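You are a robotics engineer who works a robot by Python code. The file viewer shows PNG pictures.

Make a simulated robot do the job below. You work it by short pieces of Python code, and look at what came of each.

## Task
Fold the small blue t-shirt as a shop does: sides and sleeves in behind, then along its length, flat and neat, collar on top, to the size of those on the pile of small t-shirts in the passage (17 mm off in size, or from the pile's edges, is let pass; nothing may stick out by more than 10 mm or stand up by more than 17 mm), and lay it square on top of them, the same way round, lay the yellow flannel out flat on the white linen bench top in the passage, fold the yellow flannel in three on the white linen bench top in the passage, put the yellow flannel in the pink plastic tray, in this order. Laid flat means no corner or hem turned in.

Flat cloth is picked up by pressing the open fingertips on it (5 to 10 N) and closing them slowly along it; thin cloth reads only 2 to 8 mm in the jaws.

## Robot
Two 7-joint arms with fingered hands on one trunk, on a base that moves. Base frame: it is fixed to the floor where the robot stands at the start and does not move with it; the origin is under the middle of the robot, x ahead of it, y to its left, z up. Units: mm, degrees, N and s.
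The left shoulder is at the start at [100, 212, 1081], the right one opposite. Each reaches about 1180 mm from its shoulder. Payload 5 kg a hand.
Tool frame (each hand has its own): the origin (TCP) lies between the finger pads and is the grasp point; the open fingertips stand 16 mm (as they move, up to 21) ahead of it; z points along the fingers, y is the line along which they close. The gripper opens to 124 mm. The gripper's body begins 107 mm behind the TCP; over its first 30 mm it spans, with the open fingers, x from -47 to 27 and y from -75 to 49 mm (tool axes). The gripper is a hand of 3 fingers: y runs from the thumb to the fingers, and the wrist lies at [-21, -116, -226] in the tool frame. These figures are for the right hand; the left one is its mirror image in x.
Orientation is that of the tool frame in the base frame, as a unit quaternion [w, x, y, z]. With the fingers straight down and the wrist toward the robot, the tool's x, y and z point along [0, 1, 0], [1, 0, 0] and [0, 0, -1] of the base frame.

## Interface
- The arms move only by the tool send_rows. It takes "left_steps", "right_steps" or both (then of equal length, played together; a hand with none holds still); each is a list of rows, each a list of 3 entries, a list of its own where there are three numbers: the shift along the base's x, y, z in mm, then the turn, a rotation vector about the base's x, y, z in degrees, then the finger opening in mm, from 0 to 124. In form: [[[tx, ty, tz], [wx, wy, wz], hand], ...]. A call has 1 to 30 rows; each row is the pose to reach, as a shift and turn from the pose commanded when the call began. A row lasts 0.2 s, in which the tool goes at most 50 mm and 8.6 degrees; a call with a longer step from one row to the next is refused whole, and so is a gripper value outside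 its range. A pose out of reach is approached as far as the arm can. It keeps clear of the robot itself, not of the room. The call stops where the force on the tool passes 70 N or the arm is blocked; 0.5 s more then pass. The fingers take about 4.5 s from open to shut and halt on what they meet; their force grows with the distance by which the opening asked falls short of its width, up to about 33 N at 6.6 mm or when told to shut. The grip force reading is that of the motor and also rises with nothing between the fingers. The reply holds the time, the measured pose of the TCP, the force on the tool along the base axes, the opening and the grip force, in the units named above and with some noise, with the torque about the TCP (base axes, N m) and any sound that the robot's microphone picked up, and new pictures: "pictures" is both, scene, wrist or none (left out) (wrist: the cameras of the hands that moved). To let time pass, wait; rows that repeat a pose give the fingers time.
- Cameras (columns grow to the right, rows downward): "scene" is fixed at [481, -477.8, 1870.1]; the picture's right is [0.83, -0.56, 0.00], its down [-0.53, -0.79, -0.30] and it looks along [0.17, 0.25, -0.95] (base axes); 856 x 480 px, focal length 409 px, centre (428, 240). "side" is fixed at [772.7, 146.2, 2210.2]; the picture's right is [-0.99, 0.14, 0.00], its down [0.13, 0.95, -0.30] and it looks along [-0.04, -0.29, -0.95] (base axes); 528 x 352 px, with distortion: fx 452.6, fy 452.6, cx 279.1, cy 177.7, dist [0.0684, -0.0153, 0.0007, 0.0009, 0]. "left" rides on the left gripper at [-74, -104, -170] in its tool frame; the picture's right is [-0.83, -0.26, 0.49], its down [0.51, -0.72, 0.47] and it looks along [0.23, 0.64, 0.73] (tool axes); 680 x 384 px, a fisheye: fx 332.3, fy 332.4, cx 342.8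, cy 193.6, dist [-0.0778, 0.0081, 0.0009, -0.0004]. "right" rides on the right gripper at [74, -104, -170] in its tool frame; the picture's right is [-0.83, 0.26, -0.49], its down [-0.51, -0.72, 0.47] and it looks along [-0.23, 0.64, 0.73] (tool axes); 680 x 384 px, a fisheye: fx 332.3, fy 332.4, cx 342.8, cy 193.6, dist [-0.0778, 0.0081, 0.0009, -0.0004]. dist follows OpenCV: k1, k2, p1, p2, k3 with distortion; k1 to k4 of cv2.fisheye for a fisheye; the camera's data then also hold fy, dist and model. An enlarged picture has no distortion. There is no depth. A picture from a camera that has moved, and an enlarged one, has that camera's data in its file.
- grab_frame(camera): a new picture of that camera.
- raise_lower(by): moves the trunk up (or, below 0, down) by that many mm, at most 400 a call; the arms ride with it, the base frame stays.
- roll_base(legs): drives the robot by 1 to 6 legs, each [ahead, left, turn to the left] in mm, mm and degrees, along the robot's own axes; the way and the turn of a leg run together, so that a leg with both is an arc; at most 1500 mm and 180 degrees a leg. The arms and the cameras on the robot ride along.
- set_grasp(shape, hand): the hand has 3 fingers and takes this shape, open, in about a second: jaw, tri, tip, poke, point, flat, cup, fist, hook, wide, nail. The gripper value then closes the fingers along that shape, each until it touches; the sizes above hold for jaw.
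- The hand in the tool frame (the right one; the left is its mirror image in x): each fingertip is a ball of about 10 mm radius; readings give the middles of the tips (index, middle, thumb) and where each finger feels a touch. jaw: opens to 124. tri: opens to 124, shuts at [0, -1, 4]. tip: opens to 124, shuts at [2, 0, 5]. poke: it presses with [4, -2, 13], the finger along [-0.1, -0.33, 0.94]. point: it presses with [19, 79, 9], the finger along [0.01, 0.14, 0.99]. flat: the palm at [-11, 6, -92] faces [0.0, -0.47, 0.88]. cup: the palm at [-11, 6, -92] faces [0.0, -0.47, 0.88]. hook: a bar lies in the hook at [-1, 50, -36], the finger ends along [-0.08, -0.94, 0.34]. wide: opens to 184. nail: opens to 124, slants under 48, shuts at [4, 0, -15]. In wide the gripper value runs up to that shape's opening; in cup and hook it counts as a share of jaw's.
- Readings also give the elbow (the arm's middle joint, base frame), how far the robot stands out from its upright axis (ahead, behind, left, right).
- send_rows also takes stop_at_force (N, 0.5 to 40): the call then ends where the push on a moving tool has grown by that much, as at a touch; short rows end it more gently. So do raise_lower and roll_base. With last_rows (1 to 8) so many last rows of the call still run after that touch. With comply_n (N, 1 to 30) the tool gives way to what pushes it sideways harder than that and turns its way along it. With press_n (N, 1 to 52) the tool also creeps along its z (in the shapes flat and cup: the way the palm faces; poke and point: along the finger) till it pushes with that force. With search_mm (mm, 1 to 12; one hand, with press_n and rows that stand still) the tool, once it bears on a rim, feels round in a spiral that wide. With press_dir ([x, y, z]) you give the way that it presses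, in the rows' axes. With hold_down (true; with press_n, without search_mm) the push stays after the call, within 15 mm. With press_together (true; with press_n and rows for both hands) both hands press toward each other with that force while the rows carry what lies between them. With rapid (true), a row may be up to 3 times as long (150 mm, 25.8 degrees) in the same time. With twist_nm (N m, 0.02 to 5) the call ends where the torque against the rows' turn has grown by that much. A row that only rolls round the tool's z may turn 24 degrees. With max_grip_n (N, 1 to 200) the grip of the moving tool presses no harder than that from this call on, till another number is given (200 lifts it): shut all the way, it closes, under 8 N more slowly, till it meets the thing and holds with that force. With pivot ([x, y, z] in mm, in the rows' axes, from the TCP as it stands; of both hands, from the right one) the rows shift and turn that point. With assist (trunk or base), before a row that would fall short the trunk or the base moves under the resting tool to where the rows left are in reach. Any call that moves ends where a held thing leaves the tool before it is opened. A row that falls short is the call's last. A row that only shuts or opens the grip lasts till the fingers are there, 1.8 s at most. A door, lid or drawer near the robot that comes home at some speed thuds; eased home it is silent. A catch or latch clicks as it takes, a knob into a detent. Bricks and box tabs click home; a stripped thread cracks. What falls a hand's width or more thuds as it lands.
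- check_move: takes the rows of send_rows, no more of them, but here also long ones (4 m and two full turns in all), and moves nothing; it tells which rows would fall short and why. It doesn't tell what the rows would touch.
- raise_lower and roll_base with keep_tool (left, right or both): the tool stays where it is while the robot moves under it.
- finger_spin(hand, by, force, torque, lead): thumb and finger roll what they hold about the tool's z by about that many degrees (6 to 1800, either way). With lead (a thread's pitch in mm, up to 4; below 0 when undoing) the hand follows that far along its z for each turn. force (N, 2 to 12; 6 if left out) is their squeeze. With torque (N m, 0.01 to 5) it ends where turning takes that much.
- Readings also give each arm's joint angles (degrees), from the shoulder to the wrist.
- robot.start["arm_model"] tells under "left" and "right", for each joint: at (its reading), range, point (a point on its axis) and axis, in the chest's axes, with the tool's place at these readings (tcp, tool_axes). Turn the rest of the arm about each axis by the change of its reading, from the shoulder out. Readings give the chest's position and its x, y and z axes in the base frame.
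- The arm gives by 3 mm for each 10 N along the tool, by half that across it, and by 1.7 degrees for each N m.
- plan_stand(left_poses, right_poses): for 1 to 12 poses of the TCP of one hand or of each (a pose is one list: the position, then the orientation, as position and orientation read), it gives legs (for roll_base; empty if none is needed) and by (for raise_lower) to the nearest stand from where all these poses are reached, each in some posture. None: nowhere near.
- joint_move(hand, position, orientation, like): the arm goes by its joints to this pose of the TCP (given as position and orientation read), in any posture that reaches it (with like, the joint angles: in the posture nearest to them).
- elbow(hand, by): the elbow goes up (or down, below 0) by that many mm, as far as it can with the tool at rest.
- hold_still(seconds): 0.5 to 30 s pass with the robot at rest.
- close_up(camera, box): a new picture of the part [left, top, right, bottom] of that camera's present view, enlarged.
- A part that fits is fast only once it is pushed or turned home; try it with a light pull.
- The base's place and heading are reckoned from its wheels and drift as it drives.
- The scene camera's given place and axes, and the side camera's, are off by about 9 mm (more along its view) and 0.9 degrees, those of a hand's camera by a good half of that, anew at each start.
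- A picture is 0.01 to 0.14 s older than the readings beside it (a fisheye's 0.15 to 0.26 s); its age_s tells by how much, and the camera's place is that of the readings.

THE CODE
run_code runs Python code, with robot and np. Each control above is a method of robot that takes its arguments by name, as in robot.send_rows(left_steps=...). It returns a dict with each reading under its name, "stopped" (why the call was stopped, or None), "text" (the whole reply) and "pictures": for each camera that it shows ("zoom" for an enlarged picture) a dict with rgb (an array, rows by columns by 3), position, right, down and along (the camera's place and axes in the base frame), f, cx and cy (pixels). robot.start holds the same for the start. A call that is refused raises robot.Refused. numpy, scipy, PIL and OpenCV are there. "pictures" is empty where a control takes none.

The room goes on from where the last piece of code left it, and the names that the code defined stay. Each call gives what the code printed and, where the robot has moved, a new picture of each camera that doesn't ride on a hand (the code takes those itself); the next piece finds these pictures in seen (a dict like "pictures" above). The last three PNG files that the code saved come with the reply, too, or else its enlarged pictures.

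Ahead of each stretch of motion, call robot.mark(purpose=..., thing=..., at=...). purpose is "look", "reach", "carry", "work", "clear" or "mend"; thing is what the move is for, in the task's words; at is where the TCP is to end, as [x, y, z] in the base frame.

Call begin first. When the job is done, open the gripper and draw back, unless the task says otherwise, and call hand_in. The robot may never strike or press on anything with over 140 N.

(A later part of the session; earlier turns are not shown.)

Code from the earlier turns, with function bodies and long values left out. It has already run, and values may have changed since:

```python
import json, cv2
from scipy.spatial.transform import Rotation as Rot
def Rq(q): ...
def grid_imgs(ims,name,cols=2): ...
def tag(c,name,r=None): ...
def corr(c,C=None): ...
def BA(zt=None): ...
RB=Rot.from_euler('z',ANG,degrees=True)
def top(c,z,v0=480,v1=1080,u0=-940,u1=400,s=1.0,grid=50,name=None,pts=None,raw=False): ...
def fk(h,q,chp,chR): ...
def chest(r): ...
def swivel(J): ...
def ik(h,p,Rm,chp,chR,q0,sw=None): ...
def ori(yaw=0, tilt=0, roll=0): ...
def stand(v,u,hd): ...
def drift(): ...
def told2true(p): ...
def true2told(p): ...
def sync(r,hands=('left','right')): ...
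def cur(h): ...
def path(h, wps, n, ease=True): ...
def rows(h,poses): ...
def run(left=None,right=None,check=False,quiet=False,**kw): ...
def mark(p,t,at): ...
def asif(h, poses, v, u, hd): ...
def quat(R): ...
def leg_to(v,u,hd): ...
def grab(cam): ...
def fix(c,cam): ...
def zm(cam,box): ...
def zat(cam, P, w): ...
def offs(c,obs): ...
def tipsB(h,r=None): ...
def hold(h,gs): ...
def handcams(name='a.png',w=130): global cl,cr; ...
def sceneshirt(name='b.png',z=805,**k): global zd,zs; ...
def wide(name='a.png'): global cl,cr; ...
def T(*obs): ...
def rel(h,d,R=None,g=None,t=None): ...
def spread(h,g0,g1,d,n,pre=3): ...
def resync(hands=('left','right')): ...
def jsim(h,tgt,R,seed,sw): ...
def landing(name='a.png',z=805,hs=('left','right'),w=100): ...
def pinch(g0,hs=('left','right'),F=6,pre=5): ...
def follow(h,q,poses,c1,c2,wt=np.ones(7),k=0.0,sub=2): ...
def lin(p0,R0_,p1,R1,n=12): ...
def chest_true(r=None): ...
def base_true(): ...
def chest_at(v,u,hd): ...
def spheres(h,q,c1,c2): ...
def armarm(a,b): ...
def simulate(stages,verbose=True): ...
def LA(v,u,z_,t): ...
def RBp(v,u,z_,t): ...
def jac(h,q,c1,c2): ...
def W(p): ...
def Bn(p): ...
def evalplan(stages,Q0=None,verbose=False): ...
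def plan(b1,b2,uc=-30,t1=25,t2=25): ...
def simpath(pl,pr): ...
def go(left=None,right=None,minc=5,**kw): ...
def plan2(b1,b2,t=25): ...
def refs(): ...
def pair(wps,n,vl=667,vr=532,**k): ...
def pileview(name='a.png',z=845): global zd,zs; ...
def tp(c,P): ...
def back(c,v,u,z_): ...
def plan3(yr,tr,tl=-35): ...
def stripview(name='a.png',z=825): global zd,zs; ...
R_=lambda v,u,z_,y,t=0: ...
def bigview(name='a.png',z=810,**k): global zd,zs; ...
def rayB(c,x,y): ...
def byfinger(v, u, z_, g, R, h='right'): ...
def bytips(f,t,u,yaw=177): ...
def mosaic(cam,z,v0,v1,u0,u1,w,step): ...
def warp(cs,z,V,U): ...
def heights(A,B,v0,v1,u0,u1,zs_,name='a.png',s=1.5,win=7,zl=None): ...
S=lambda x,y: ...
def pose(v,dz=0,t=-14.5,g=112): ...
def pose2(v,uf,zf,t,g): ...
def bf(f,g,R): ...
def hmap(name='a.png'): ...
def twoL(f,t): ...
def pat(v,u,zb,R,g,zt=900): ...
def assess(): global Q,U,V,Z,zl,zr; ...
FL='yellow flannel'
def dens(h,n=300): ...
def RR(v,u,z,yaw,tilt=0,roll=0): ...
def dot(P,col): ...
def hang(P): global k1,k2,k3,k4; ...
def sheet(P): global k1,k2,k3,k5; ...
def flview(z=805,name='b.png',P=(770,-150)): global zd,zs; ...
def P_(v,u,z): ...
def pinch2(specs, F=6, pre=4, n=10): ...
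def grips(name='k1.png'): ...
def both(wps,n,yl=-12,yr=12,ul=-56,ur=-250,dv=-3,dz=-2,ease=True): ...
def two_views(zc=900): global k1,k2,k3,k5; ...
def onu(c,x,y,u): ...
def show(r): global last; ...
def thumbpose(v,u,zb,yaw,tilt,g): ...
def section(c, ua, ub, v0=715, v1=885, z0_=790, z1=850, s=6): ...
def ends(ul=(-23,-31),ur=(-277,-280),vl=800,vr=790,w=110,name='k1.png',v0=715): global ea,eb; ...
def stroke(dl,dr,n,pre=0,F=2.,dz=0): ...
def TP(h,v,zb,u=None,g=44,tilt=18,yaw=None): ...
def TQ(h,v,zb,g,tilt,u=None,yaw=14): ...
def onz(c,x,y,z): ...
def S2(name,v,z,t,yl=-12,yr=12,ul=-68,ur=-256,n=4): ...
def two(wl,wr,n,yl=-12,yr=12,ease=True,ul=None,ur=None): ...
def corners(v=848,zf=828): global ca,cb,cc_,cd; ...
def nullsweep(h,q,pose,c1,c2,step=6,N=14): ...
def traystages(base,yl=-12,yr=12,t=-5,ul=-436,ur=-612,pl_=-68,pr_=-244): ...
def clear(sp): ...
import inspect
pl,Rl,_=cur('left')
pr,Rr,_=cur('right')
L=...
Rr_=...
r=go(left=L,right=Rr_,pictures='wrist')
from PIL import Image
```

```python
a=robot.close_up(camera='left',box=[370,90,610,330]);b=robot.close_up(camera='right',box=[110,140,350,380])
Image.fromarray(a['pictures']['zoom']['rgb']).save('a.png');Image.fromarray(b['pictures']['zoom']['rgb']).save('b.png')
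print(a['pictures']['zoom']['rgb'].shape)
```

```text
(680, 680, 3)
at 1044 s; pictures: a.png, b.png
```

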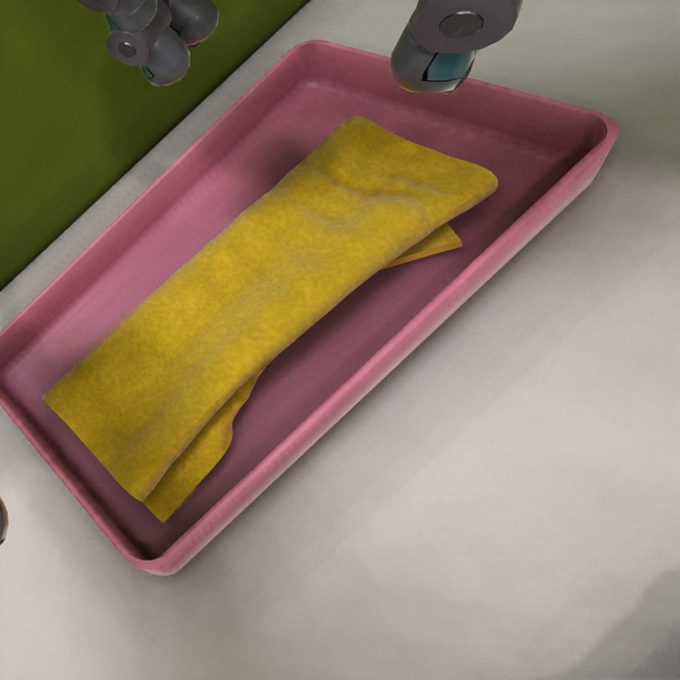

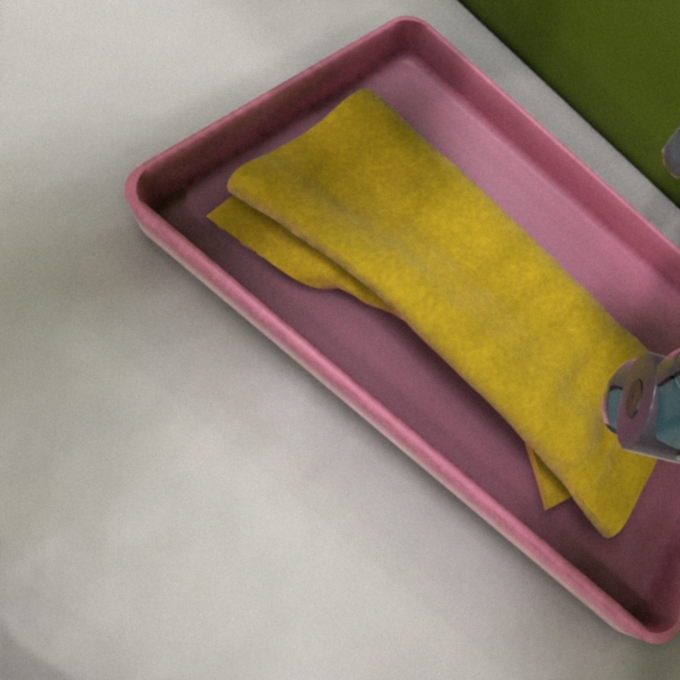

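```python
zl=zm('left',[370,90,610,330]);zr=zm('right',[110,140,350,380])
print('bottom left corner',T((zl,164,521),(zr,206,216)))
print('bottom right corner',T((zl,462,246),(zr,547,510)))
print('roll left',T((zl,141,499),(zr,228,186)))
print('roll right',T((zl,497,184),(zr,612,536)))
print('outer left',T((zl,44,397),(zr,362,89)))
print('tray nearleft',T((zl,150,568),(zr,130,190)))
# plane sweep
zz=np.arange(800,850,1.0);sc=[]
def hp(im):
    g=im.astype(np.float32)[...,:2].mean(2);return cv2.GaussianBlur(g,(0,0),1.2)-cv2.GaussianBlur(g,(0,0),5)
for z in zz:
    A=hp(top(zl,z,830,960,-690,-390,s=1.5,raw=True));B=hp(top(zr,z,830,960,-690,-390,s=1.5,raw=True))
    k=lambda x:cv2.GaussianBlur(x,(0,0),10)
    sc.append(k(A*B)/np.sqrt(k(A*A)*k(B*B)+1e-6))
sc=np.array(sc);Z=zz[sc.argmax(0)];Q=sc.max(0)
for v in (925,910,895,880,868):
    print(v,[(int(Z[int((960-v)*1.5),int((-390-u)*1.5)]),round(float(Q[int((960-v)*1.5),int((-390-u)*1.5)]),1)) for u in range(-425,-660,-30)])
grid_imgs([top(c,820,800,1000,-720,-370,s=1.9,grid=20) for c in (zl,zr)],'b.png')
```

```text
bottom left corner (array([ 841.1, -414.3,  819. ]), [2.0, 2.0])
bottom right corner (array([ 848.6, -635.6,  802.8]), [2.7, 2.7])
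roll left (array([ 853. , -413.4,  834.2]), [1.6, 1.6])
roll right (array([ 856.9, -668.2,  815.7]), [2.7, 2.7])
outer left (array([ 931.6, -409.5,  839.5]), [1.8, 1.8])
tray nearleft (array([ 825. , -395.2,  841.9]), [1.5, 1.5])
925 [(836, 0.5), (849, 0.4), (806, 0.0), (814, 0.2), (828, 0.2), (808, 0.2), (826, 0.1), (828, 0.1)]
910 [(833, 0.6), (844, 0.1), (832, 0.2), (849, 0.1), (834, 0.1), (818, 0.2), (833, 0.5), (825, 0.3)]
895 [(830, 0.5), (846, 0.2), (832, 0.0), (823, 0.0), (828, 0.1), (825, 0.3), (831, 0.5), (819, 0.3)]
880 [(831, 0.4), (842, 0.0), (846, -0.0), (837, 0.2), (843, 0.2), (844, 0.1), (833, 0.2), (849, -0.0)]
868 [(839, 0.3), (800, -0.2), (849, -0.2), (849, 0.2), (849, 0.1), (849, 0.1), (849, 0.1), (849, 0.1)]
at 1044 s; pictures: b.png
```

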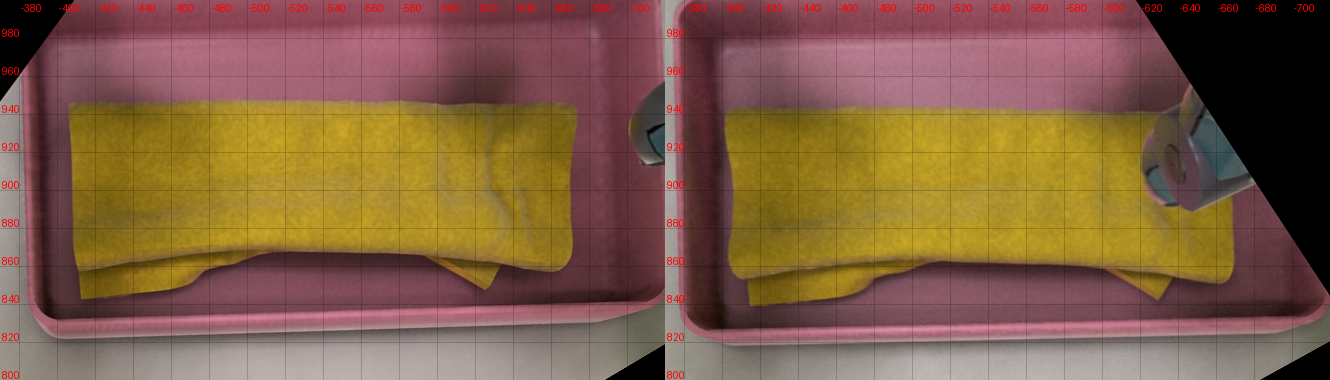

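```python
def avgz(cam,box,n=4):
    cs=[zm(cam,box) for _ in range(n)];c=dict(cs[0]);c['rgb']=np.mean([x['rgb'] for x in cs],0).astype(np.uint8);return c
zl=avgz('left',[385,100,595,325]);zr=avgz('right',[120,155,345,380])
def sweep(ca,cb,pts,z0=805,z1=870,hw=11):
    out=[]
    for v,u in pts:
        best=(-1,)
        for z in np.arange(z0,z1,1.5):
            A=hp(top(ca,z,v-25,v+25,u-25,u+25,s=2,raw=True));B=hp(top(cb,z,v-25,v+25,u-25,u+25,s=2,raw=True))
            t=A[50-2*hw:50+2*hw,50-2*hw:50+2*hw];S=B[50-2*hw-12:50+2*hw+12,50-2*hw-1:50+2*hw+1]
            m=cv2.matchTemplate(S,t,cv2.TM_CCOEFF_NORMED)[:,1];i=m.argmax()
            if m[i]>best[0]: best=(float(m[i]),z,(i-12)/2)
        out.append((int(best[1]),round(best[0],2),best[2]))
    return out
for v in (918,900,882):
    print(v,sweep(zl,zr,[(v,u) for u in range(-430,-650,-30)]))
Image.fromarray(zl['rgb']).save('a.png')
sz=zat('scene',[890,-540,820],60);sd=zat('side',[890,-540,820],65)
grid_imgs([sz['rgb'],sd['rgb']],'b.png')
```

```text
918 [(830, 0.79, np.float64(3.0)), (827, 0.74, np.float64(3.5)), (830, 0.88, np.float64(4.0)), (830, 0.88, np.float64(4.0)), (830, 0.91, np.float64(4.5)), (832, 0.88, np.float64(4.5)), (833, 0.52, np.float64(4.5)), (869, 0.25, np.float64(6.0))]
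900 [(824, 0.88, np.float64(3.5)), (826, 0.82, np.float64(3.5)), (830, 0.8, np.float64(4.0)), (833, 0.7, np.float64(4.5)), (833, 0.76, np.float64(4.5)), (832, 0.84, np.float64(5.0)), (827, 0.61, np.float64(5.5)), (821, 0.32, np.float64(0.0))]
882 [(827, 0.53, np.float64(3.5)), (808, 0.54, np.float64(5.0)), (805, 0.76, np.float64(5.0)), (841, 0.76, np.float64(5.0)), (839, 0.84, np.float64(5.0)), (836, 0.9, np.float64(5.5)), (833, 0.82, np.float64(5.5)), (826, 0.53, np.float64(6.0))]
at 1044 s; pictures: a.png, b.png
```

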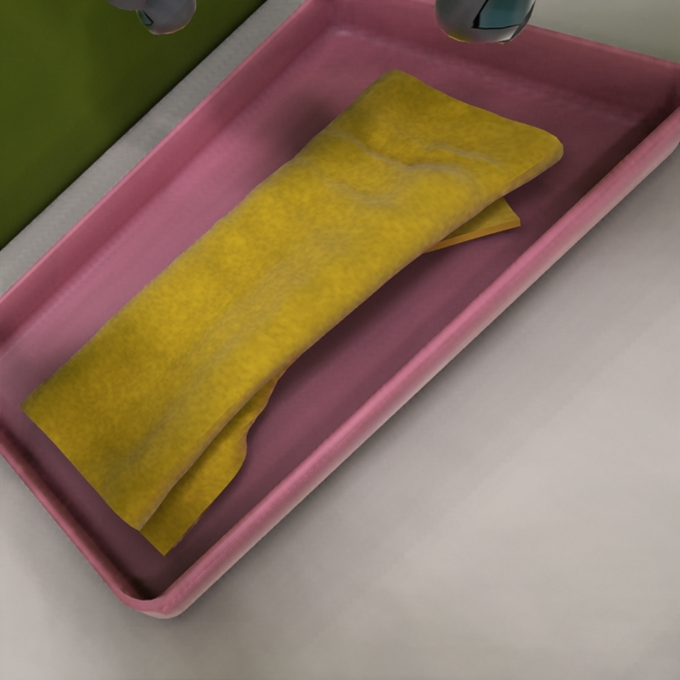

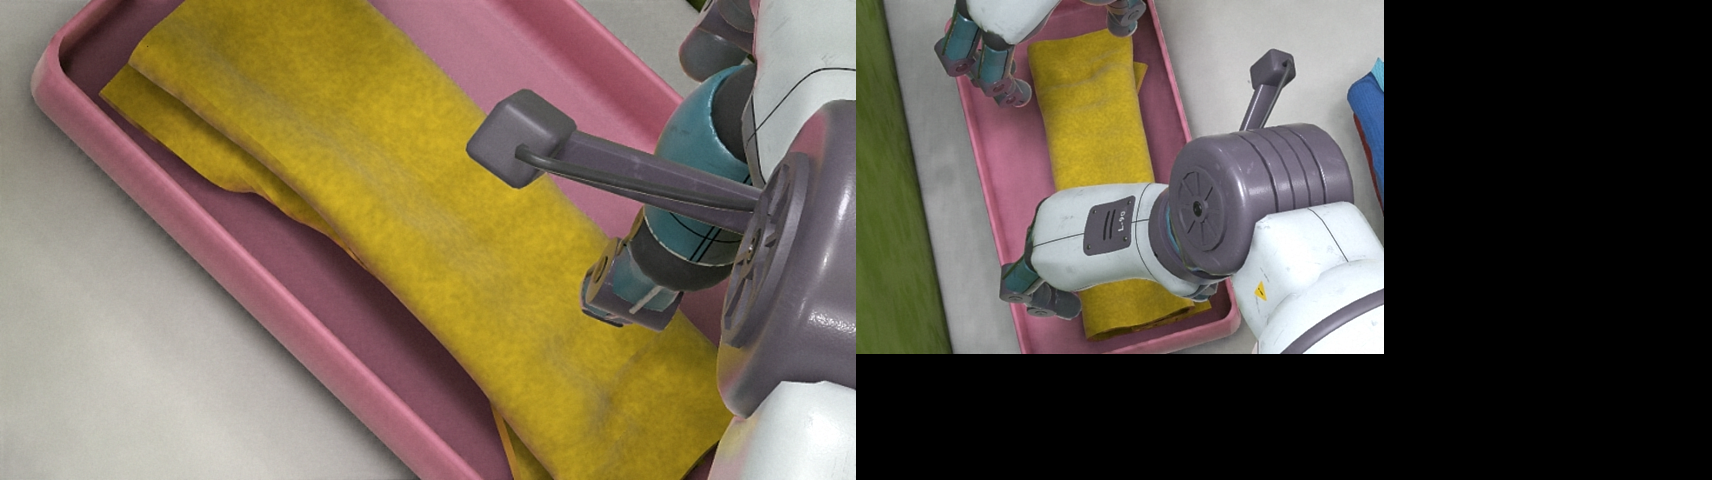

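```python
import linecache
for ul,ur,yw in((-438,-636,8),(-438,-636,5),(-436,-640,3),(-440,-630,10)):
    st=[dict(name='above',left=RR(922,ul,880,-yw,-3),right=RR(925,ur,880,yw,-3),n=3),
        dict(name='pinch',left=RR(922,ul,822,-yw,-3),right=RR(925,ur,822,yw,-3),n=2),
        dict(name='lift',left=RR(872,ul,925,-yw,-20),right=RR(875,ur,925,yw,-20),n=4),
        dict(name='lay',left=RR(930,ul,850,-yw,-18),right=RR(933,ur,850,yw,-18),n=3),
        dict(name='down',left=RR(926,ul,826,-yw,-2),right=RR(929,ur,826,yw,-2),n=3)]
    print('==',ul,ur,yw);evalplan(st,verbose=True)
print(tipsB('left').round(),tipsB('right').round())
for h,u in(('left',-438),('right',-636)): print(TQ(h,895,818,38,-3,u=u,yaw=8)[0])
```

```text
== -438 -636 8
above arm-arm (30, 'cam/cam')
     l [-14 126  40 107  72 -60  83] err 0 (69, 'knuck/back') elb [ 680   -8 1255]
     r [126   6 -85  63  78 -61  16] err 0 (47, 'elbow/Rwall') elb [ 402 -801 1080]
pinch arm-arm (30, 'cam/cam')
     l [-19 127  39 107  67 -57  87] err 0 (38, 'knuck/tray') elb [ 692  -20 1235]
     r [122   6 -86  63  76 -58  16] err 0 (38, 'knuck/tray') elb [ 401 -800 1050]
lift arm-arm (15, 'cam/cam')
     l [-12 128  44 102  96 -69  68] err 0 (62, 'knuck/tray') elb [ 675  -14 1273]
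     r [131   2 -85  56  88 -80  11] err 0 (53, 'elbow/Rwall') elb [ 421 -771 1123]
lay arm-arm (15, 'cam/cam')
     l [-20 129  42  95  92 -61  66] err 0 (38, 'knuck/back') elb [ 696  -40 1242]
     r [126  -7 -86  39  86 -73   3] err 0 (35, 'knuck/back') elb [ 456 -710 1084]
down arm-arm (21, 'cam/cam')
     l [-17 128  37 107  66 -56  89] err 0 (42, 'knuck/tray') elb [ 690  -24 1245]
     r [123   6 -87  63  77 -57  16] err 0 (42, 'knuck/tray') elb [ 401 -801 1055]
== -438 -636 5
above arm-arm (19, 'cam/cam')
     l [-14 127  40 106  72 -62  86] err 0 (69, 'knuck/back') elb [ 681  -14 1258]
     r [126   6 -85  63  77 -62  20] err 0 (47, 'elbow/Rwall') elb [ 402 -801 1083]
pinch arm-arm (19, 'cam/cam')
     l [-19 128  39 106  67 -59  90] err 0 (38, 'knuck/tray') elb [ 693  -26 1238]
     r [123   6 -87  63  74 -58  20] err 0 (38, 'knuck/tray') elb [ 401 -801 1053]
lift arm-arm (10, 'cam/cam')
     l [-12 128  44 102  96 -70  72] err 0 (62, 'knuck/tray') elb [ 675  -15 1273]
     r [131   2 -85  56  87 -80  15] err 0 (53, 'elbow/Rwall') elb [ 420 -772 1124]
lay arm-arm (10, 'cam/cam')
     l [-20 130  42  95  92 -62  70] err 0 (38, 'knuck/back') elb [ 696  -42 1242]
     r [126  -6 -86  40  85 -73   7] err 0 (35, 'knuck/back') elb [ 455 -712 1084]
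down arm-arm (14, 'cam/cam')
     l [-17 129  37 107  66 -57  92] err 0 (42, 'knuck/tray') elb [ 691  -29 1247]
     r [123   6 -88  63  75 -57  21] err 0 (42, 'knuck/tray') elb [ 401 -801 1058]
== -436 -640 3
above arm-arm (18, 'cam/cam')
     l [-14 127  40 107  72 -63  88] err 0 (70, 'knuck/back') elb [ 681  -15 1259]
     r [126   6 -86  64  76 -62  22] err 0 (47, 'elbow/Rwall') elb [ 401 -802 1084]
pinch arm-arm (18, 'cam/cam')
     l [-19 128  39 107  67 -60  92] err 0 (38, 'knuck/tray') elb [ 693  -27 1239]
     r [123   6 -88  64  73 -58  23] err 0 (38, 'knuck/tray') elb [ 400 -802 1054]
lift arm-arm (12, 'cam/cam')
     l [-12 128  44 102  95 -70  74] err 0 (62, 'knuck/tray') elb [ 675  -14 1273]
     r [131   2 -85  56  86 -80  16] err 0 (52, 'elbow/Rwall') elb [ 419 -774 1125]
lay arm-arm (13, 'cam/cam')
     l [-20 129  42  95  91 -62  72] err 0 (38, 'knuck/back') elb [ 696  -41 1242]
     r [126  -6 -86  40  85 -73   9] err 0 (35, 'knuck/back') elb [ 454 -714 1085]
down arm-arm (15, 'cam/cam')
     l [-17 129  37 107  66 -59  93] err 0 (42, 'knuck/tray') elb [ 691  -31 1248]
     r [123   6 -89  64  74 -57  23] err 0 (42, 'knuck/tray') elb [ 401 -802 1060]
== -440 -630 10
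above arm-arm (29, 'cam/cam')
     l [-14 126  40 106  72 -59  81] err 0 (69, 'knuck/back') elb [ 680   -7 1254]
     r [125   6 -84  63  79 -61  13] err 0 (48, 'elbow/Rwall') elb [ 404 -799 1078]
pinch arm-arm (29, 'cam/cam')
     l [-19 127  39 106  67 -56  85] err 0 (38, 'knuck/tray') elb [ 692  -19 1234]
     r [122   6 -86  63  77 -58  14] err 0 (38, 'knuck/tray') elb [ 403 -798 1048]
lift arm-arm (10, 'cam/cam')
     l [-12 128  44 101  96 -68  66] err 0 (62, 'knuck/tray') elb [ 675  -16 1273]
     r [131   1 -85  56  88 -80  10] err 0 (55, 'elbow/Rwall') elb [ 422 -769 1123]
lay arm-arm (11, 'cam/cam')
     l [-20 130  42  94  92 -60  64] err 0 (38, 'knuck/back') elb [ 696  -41 1242]
     r [126  -7 -86  39  86 -73   1] err 0 (35, 'knuck/back') elb [ 457 -707 1083]
down arm-arm (19, 'cam/cam')
     l [-17 128  37 106  66 -55  87] err 0 (42, 'knuck/tray') elb [ 690  -22 1244]
     r [123   6 -87  63  77 -56  14] err 0 (42, 'knuck/tray') elb [ 403 -799 1053]
[[ 925. -409.  977.]
 [ 933. -386.  978.]
 [ 841. -377.  980.]] [[ 935. -554.  978.]
 [ 941. -578.  977.]
 [ 851. -589.  979.]]
[ 923.83389716 -442.05233997  829.47814587]
[ 923.83389716 -631.94766003  829.47814587]
at 1044 s; pictures: none, as the robot has not moved
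```

```python
def ori2(yaw,tilt): return RB*Rot.from_euler('y',-tilt,degrees=True)*RB.inv()*ori(yaw,0)
print((ori2(0,-10)*ori(0,-10).inv()).magnitude())
YW=6;ULm,URm=-438,-636
pl=path('left',[([918,-428,915],ori2(-9,-2),45,1),([928,ULm,858],ori2(-YW,-2),34,2)],10)
pr=path('right',[([921,-624,915],ori2(9,-2),45,1),([930,URm,858],ori2(YW,-2),34,2)],10)
mark('mend',FL,[928,ULm,825])
r=go(left=pl,right=pr,minc=15)
print(tipsB('left').round(),tipsB('right').round())
k1=zat('left',[930,-600,825],110);k5=zat('right',[930,-475,825],110)
grid_imgs([k1['rgb'],k5['rgb']],'k1.png')
flview(z=828,P=(890,-540))
```

```text
3.1080126089379415e-17
sim left [-16 127  40 106  69 -60  87] err 0 (65, 'knuck/back')
sim right [124   6 -86  63  76 -59  19] err 0 (48, 'elbow/Rwall')
sim arm-arm (25, 'cam/cam')
t 1047.4 stopped None
  left [ 928.5 -438.8  858.1] F [-0.5  1.   0.1] w 31.4 g 0.1 elb [ 684.  -17. 1250.] [-16 127  39 106  69 -59  87]
  right [ 930.7 -636.1  857.7] F [-0.7  0.2 -1.8] w 33.4 g 0.0 elb [ 403. -800. 1068.] [124   6 -86  63  76 -59  18]
[[ 952. -448.  853.]
 [ 956. -426.  852.]
 [ 901. -436.  855.]] [[ 956. -624.  852.]
 [ 958. -648.  852.]
 [ 903. -639.  855.]]
at 1047 s; pictures: scene, side, k1.png, b.png
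```

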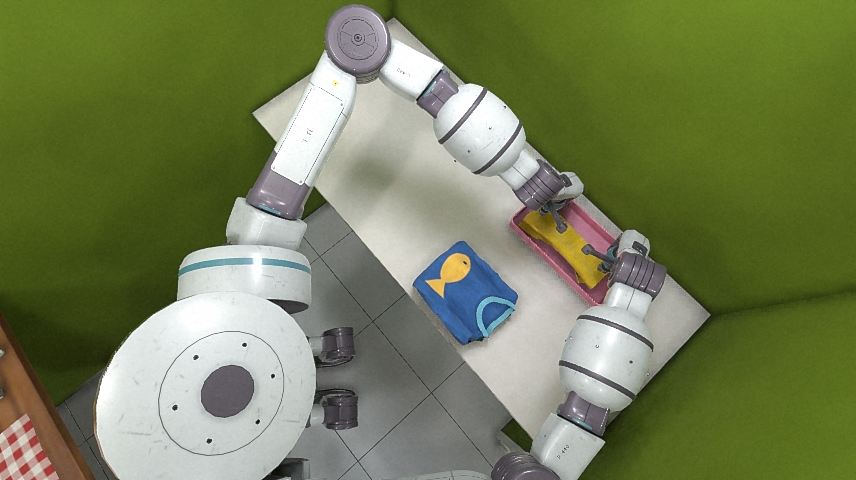

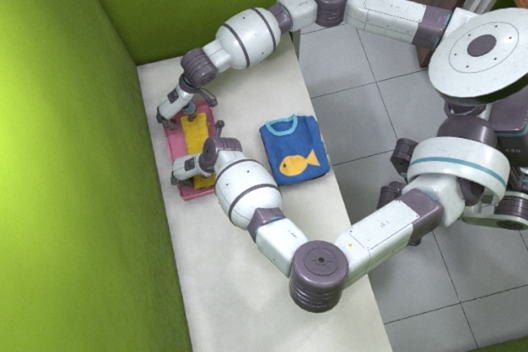

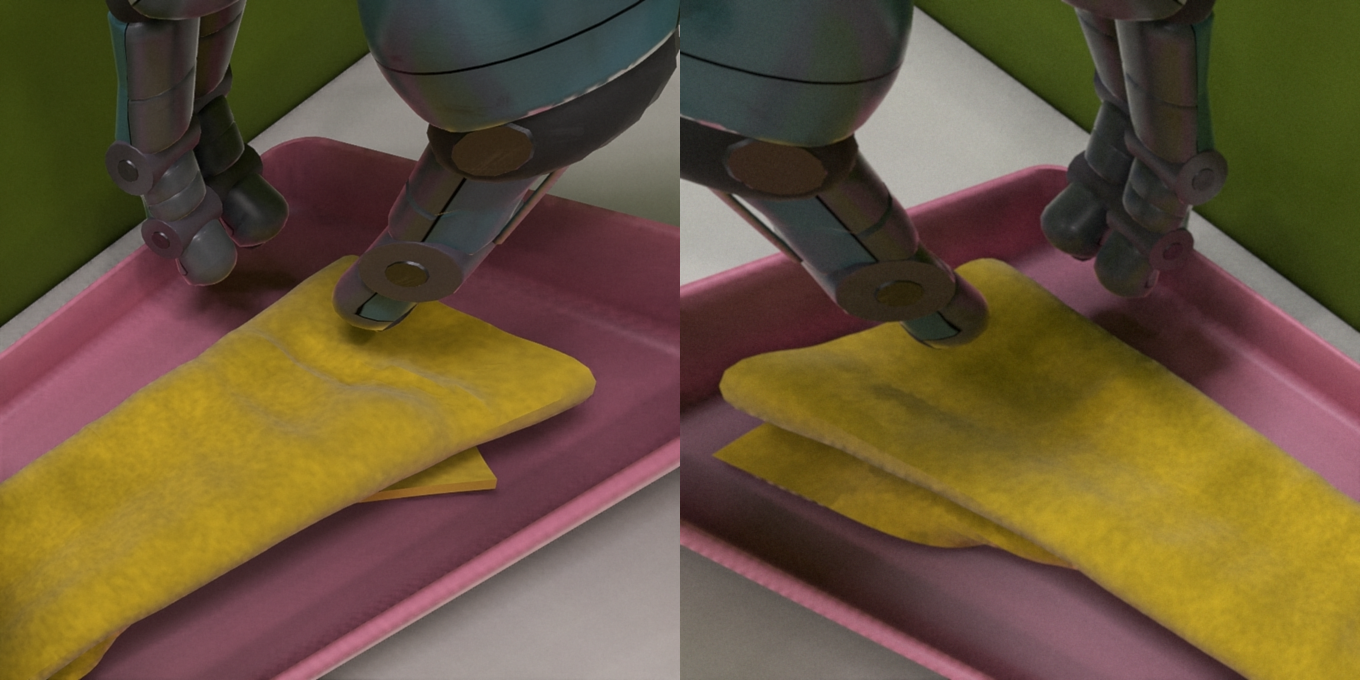

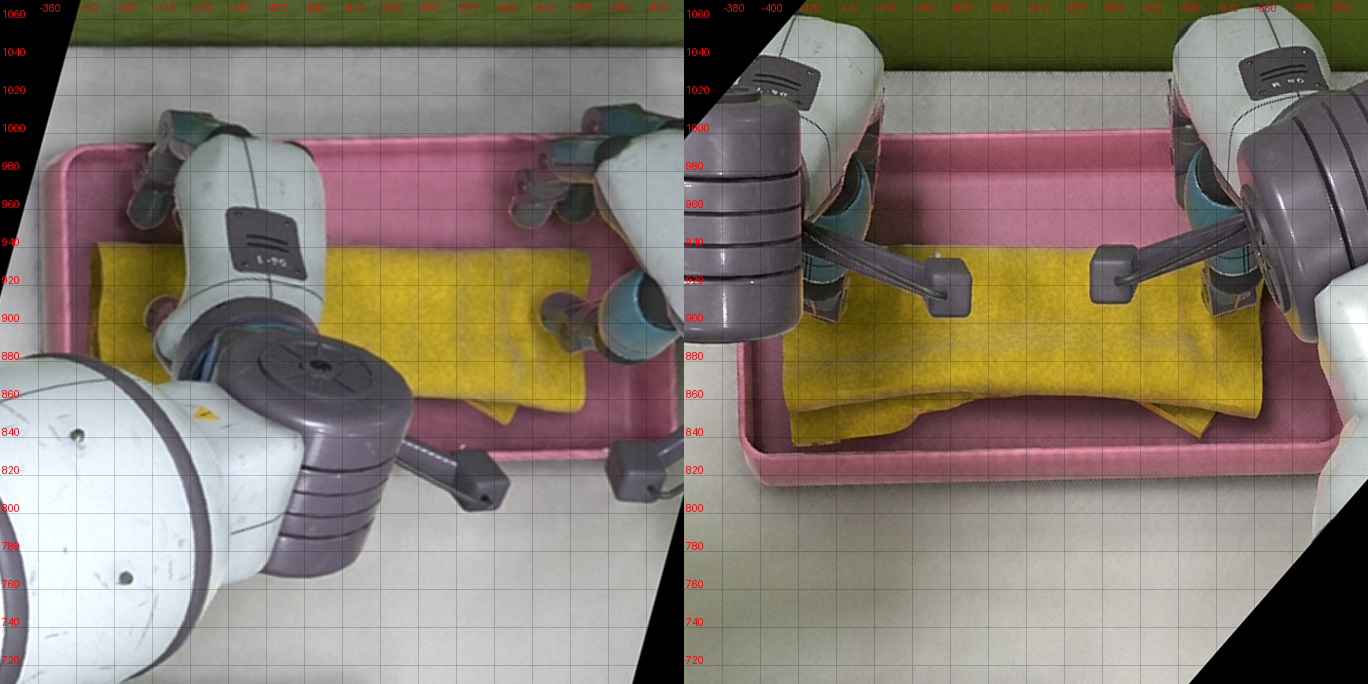

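```python
URm=-632
pl=path('left',[([928,ULm,828],ori2(-YW,-2),34,1)],5)
pr=path('right',[([928.5,URm,827],ori2(YW,-2),34,1)],5)
mark('mend',FL,[913,ULm,822])
r=go(left=pl,right=pr,minc=10)
print(tipsB('left').round(),tipsB('right').round())
F=[np.array(r[h+'_force']) if h+'_force' in r else None for h in('left','right')];print(F)
k1=zat('left',[925,-610,820],100);k5=zat('right',[925,-465,820],100)
grid_imgs([k1['rgb'],k5['rgb']],'k1.png')
print(r['text'][:1500])
```

```text
sim left [-18 127  39 106  66 -58  90] err 0 (44, 'knuck/tray')
sim right [123   6 -87  64  75 -57  20] err 0 (43, 'knuck/tray')
sim arm-arm (21, 'cam/cam')
t 1048.9 stopped None
  left [ 927.8 -437.4  829.5] F [0.1 0.8 2.3] w 31.4 g 0.0 elb [ 691.  -23. 1240.] [-18 128  39 106  66 -58  90]
  right [ 928.1 -632.2  827.9] F [-0.8 -0.6 -0.4] w 33.4 g 0.1 elb [ 401. -801. 1056.] [123   6 -87  63  75 -57  19]
[[ 952. -447.  824.]
 [ 955. -425.  823.]
 [ 901. -435.  827.]] [[ 953. -620.  822.]
 [ 955. -644.  822.]
 [ 901. -636.  824.]]
[None, None]
clock: 1048.9
left_position: [981.0, -318.5, 829.5]
left_orientation: [-0.011, 0.7, 0.714, -0.013]
left_contact_force: [0.0, 0.8, 2.3]
left_moment: [-0.12, 0.02, -0.05]
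left_grip_width: 31.4
left_grip_force: 0.0
left_shape: jaw
left_fingertips: [[-6.9, 25.0, 4.8], [15.5, 26.4, 5.5], [-0.1, -27.2, 3.9]]
left_joint angles: [-17.9, 127.5, 38.6, 106.4, 66.1, -57.8, 89.6]
left_elbow: [694.0, 63.1, 1239.8]
right_position: [1005.7, -511.7, 827.9]
right_orientation: [-0.013, 0.62, 0.785, -0.012]
right_contact_force: [-0.7, -0.7, -0.4]
right_moment: [0.17, -0.28, 0.01]
right_grip_width: 33.4
right_grip_force: 0.1
right_shape: jaw
right_fingertips: [[9.3, 26.4, 4.7], [-14.5, 26.1, 4.8], [-0.6, -27.4, 4.5]]
right_joint angles: [122.9, 5.9, -87.4, 63.4, 75.3, -57.0, 19.3]
right_elbow: [503.9, -744.9, 1056.0]
left joints allow a turn about the tool's z of: [220.0, -110.0]
right joints allow a turn about the tool's z of: [80.0, -60.0]
trunk travel left (down, up): [-271.0, 292.0]
robot x, y, heading: [101.0, -276.0, -28.0]
stands out: [990.0, 300.0, 670.0, 310.0]
chest position: [172.4, -314.4, 1094.5]
chest axes: [[0.7118, -0.3775, -0.5924], [0.4687, 0.8834, 0.0002], [0.5232, -0.2777, 0.8057]]
at 1049 s; pictures: scene, side, k1.png
```

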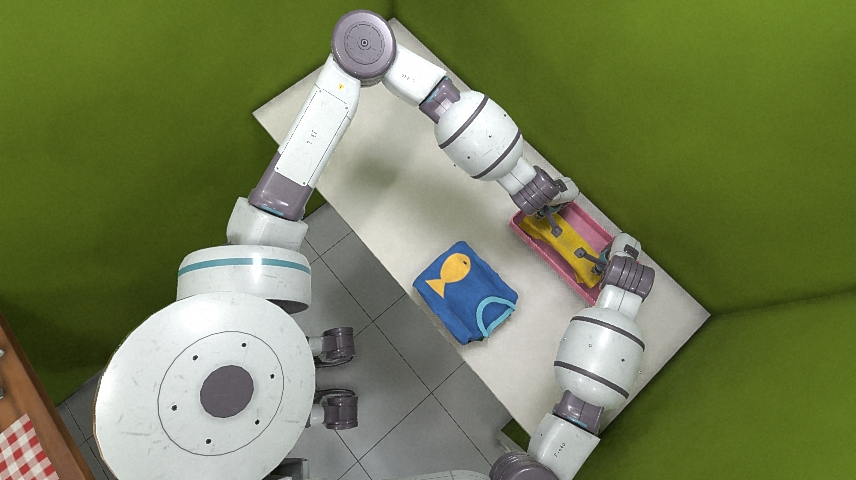

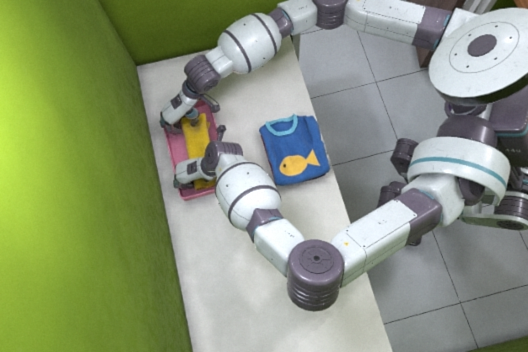

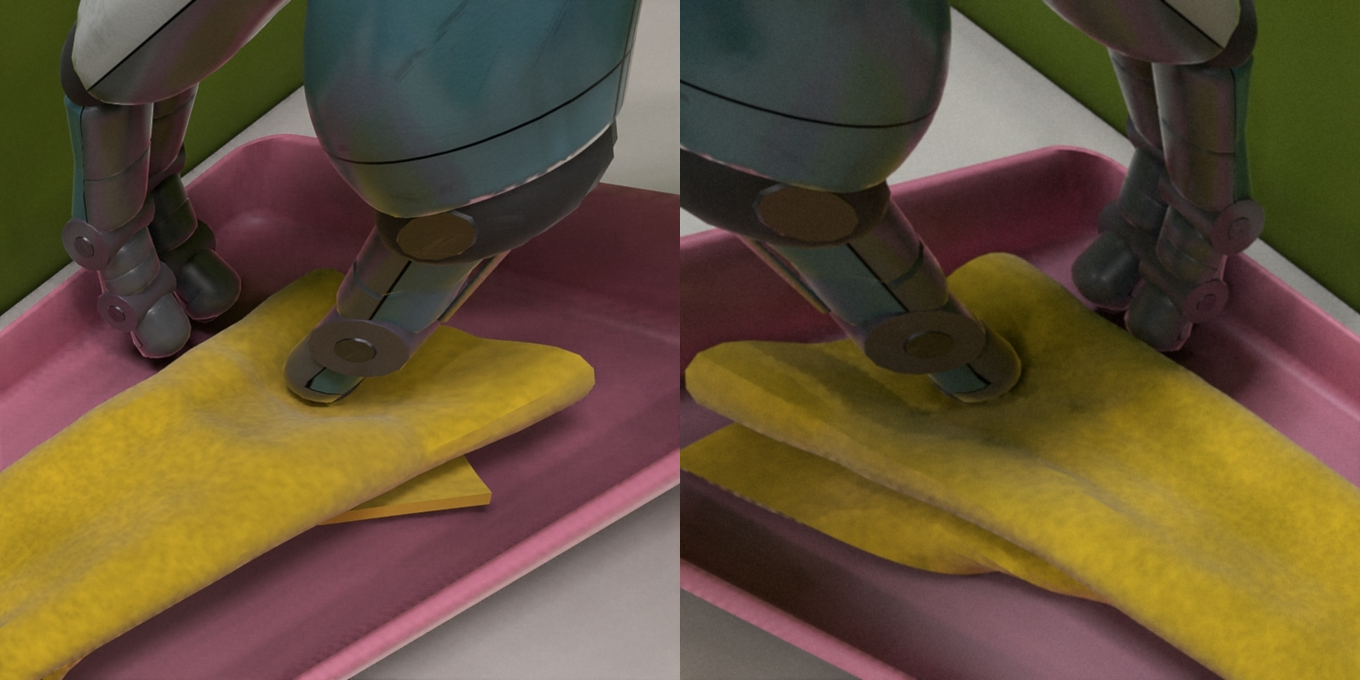

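```python
spec={}
for h,yw in(('left',-YW),('right',YW)):
    p,R,g=cur(h); R=ori2(yw,-6); y=RB.inv().apply(R.apply([0,1,0])); y[2]=0
    spec[h]=(p+[-0.5,0,-3],R,34.,-y*13)
mark('mend',FL,spec['left'][0]+spec['left'][3])
r=pinch2(spec,F=5,pre=3,n=8)
print(tipsB('left').round(),tipsB('right').round())
k1=zat('left',[915,-610,820],100);k5=zat('right',[915,-465,820],100)
grid_imgs([k1['rgb'],k5['rgb']],'k1.png')
flview(z=820,P=(890,-540))
```

```text
t 1052.1 stopped None
  left [ 913.8 -435.2  826.1] F [0.2 2.  6. ] w 6.3 g 32.8 elb [ 690.  -21. 1240.] [-18 127  39 106  71 -58  87]
  right [ 914.8 -633.6  822.8] F [1.1 0.2 6. ] w 7.0 g 33.2 elb [ 403. -798. 1056.] [123   6 -87  63  77 -61  19]
[[ 924. -448.  820.]
 [ 924. -422.  822.]
 [ 906. -438.  827.]] [[ 925. -622.  818.]
 [ 926. -648.  818.]
 [ 906. -632.  822.]]
at 1053 s; pictures: scene, side, k1.png, b.png
```

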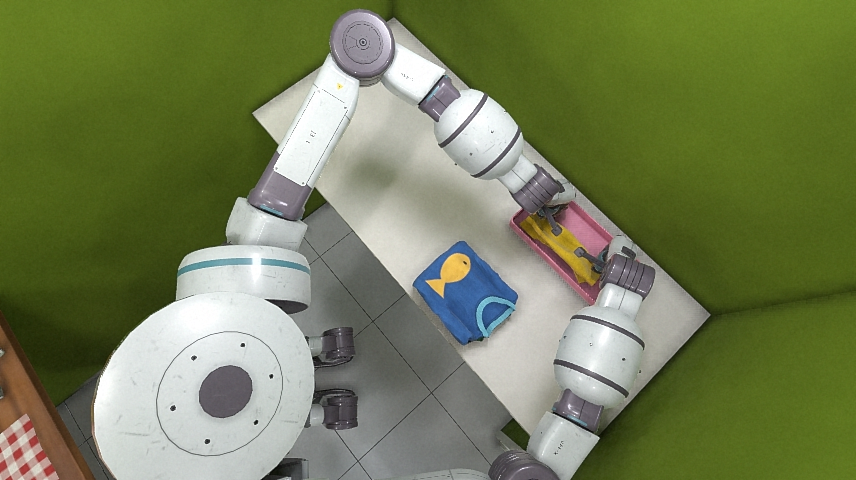

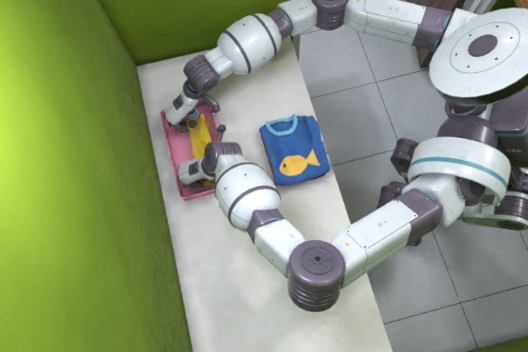

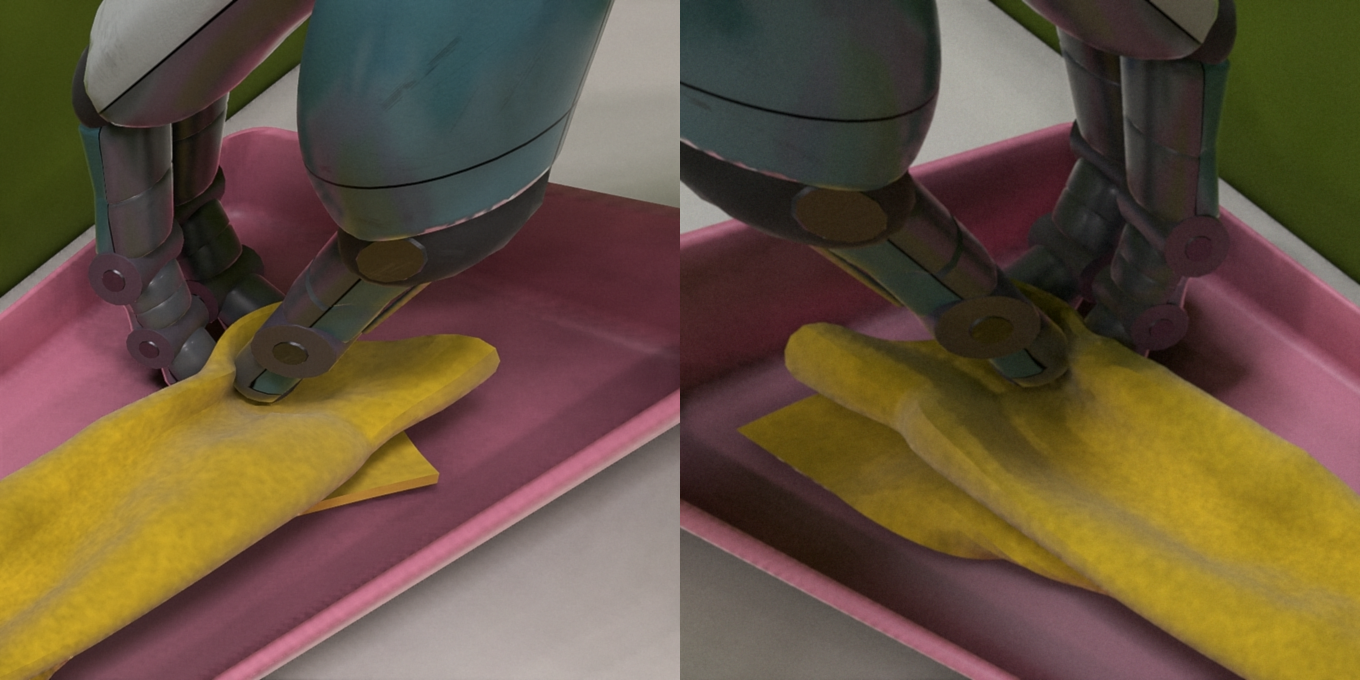

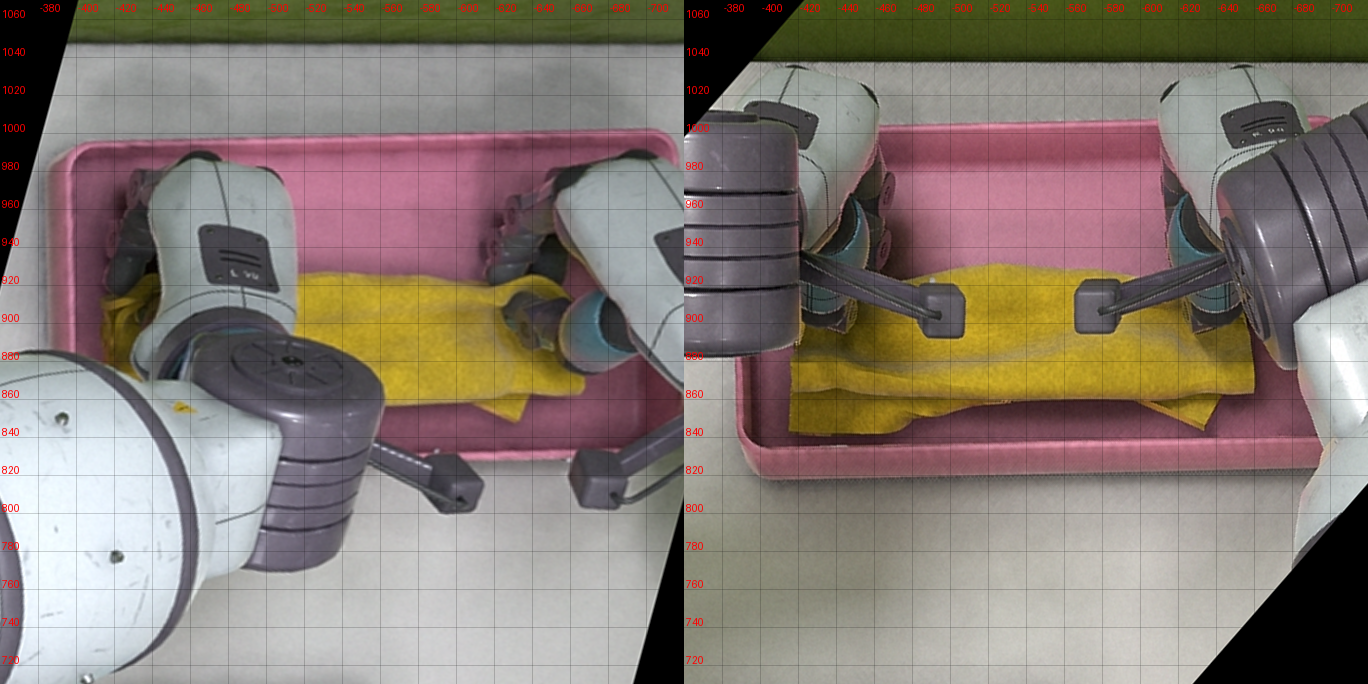

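```python
def pair(w,n,dv=1.0,dz=-1.0,ul=-435,ur=-635,g=0,ease=True):
    return (path('left',[([v,ul,z],ori2(-YW,t),g,tt) for v,z,t,tt in w],n,ease=ease),path('right',[([v+dv,ur,z+dz],ori2(YW,t),g,tt) for v,z,t,tt in w],n,ease=ease))
pl,pr=pair([(906,862,-9,1),(884,922,-16,2.4)],8)
mark('mend',FL,pl[-1][0])
r=go(left=pl,right=pr,minc=15)
k1=zat('left',[870,-570,865],150);k5=zat('right',[870,-500,865],150)
grid_imgs([k1['rgb'],k5['rgb']],'k1.png')
c=zat('scene',[875,-540,860],62);d=zat('side',[875,-480,860],45)
grid_imgs([c['rgb'],d['rgb']],'k3.png')
```

```text
sim left [-11 126  43 103  91 -66  73] err 0 (47, 'knuck/tray')
sim right [130   3 -84  58  86 -76  14] err 0 (45, 'knuck/tray')
sim arm-arm (24, 'cam/cam')
t 1054.6 stopped None
  left [ 884.2 -435.8  919.3] F [-0.8 -1.6 -0.4] w 2.9 g 32.6 elb [ 672.   -5. 1269.] [-11 126  42 103  91 -66  73]
  right [ 884.6 -633.6  915.7] F [-1.3  2.5 -2.4] w 5.1 g 33.2 elb [ 415. -781. 1112.] [129   3 -84  58  86 -76  14]
at 1056 s; pictures: scene, side, k1.png, k3.png
```

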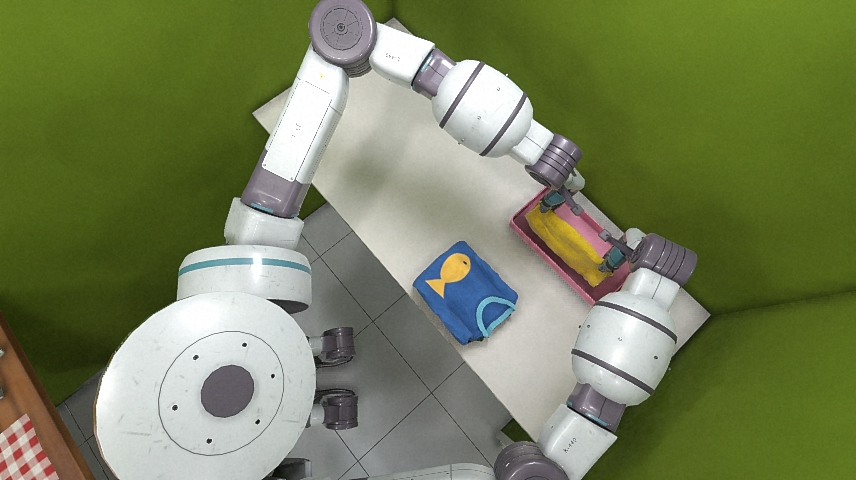

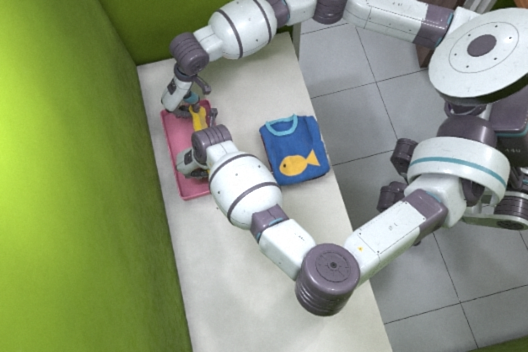

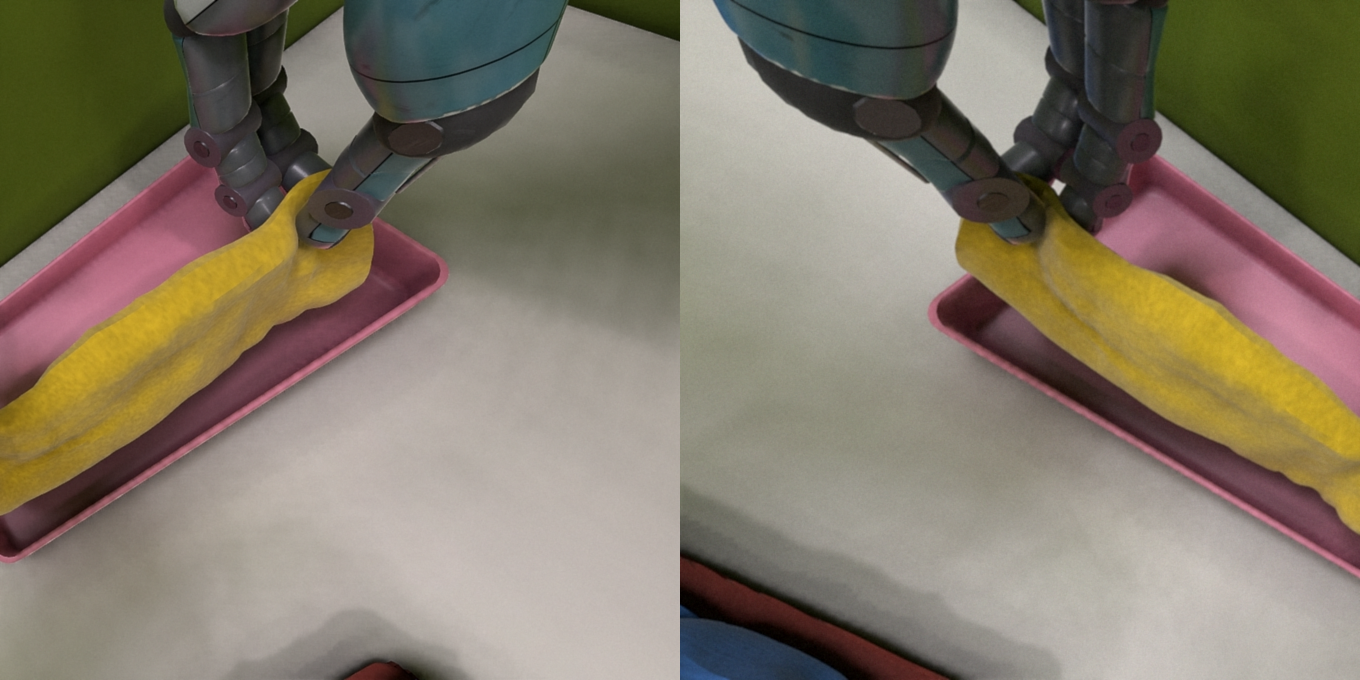

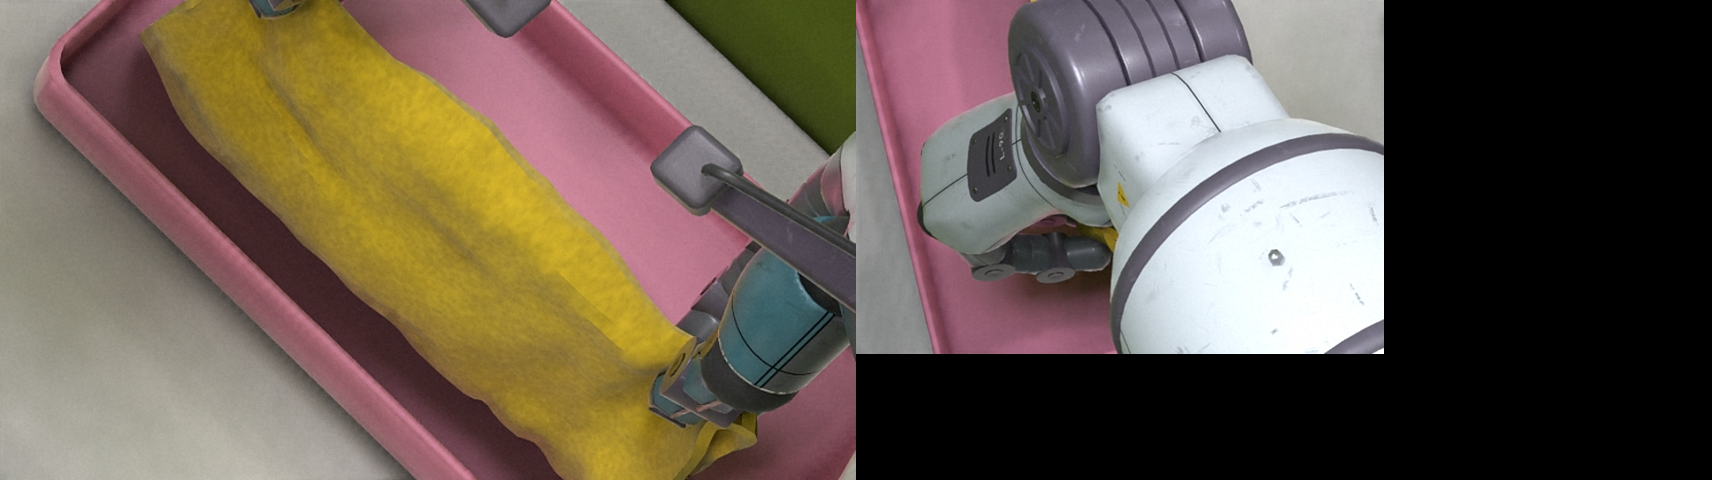

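```python
d=zat('side',[880,-600,870],22);c=zat('scene',[880,-655,870],24);c2=zat('scene',[880,-415,870],24)
print(Bn(np.array(corr(d)['position'])),Bn(np.array(corr(c)['position'])))
Image.fromarray(d['rgb']).resize((1056,704),Image.BICUBIC).save('k2.png')
grid_imgs([c['rgb'],c2['rgb']],'k3.png')
l=grab('left');rr=grab('right')
Image.fromarray(np.hstack([l['rgb'],rr['rgb']])).save('k1.png')
```

```text
[ 788.3114368    46.41031404 2213.39029942] [ 415.12615247 -530.61139627 1868.95109897]
at 1056 s; pictures: k2.png, k3.png, k1.png
```

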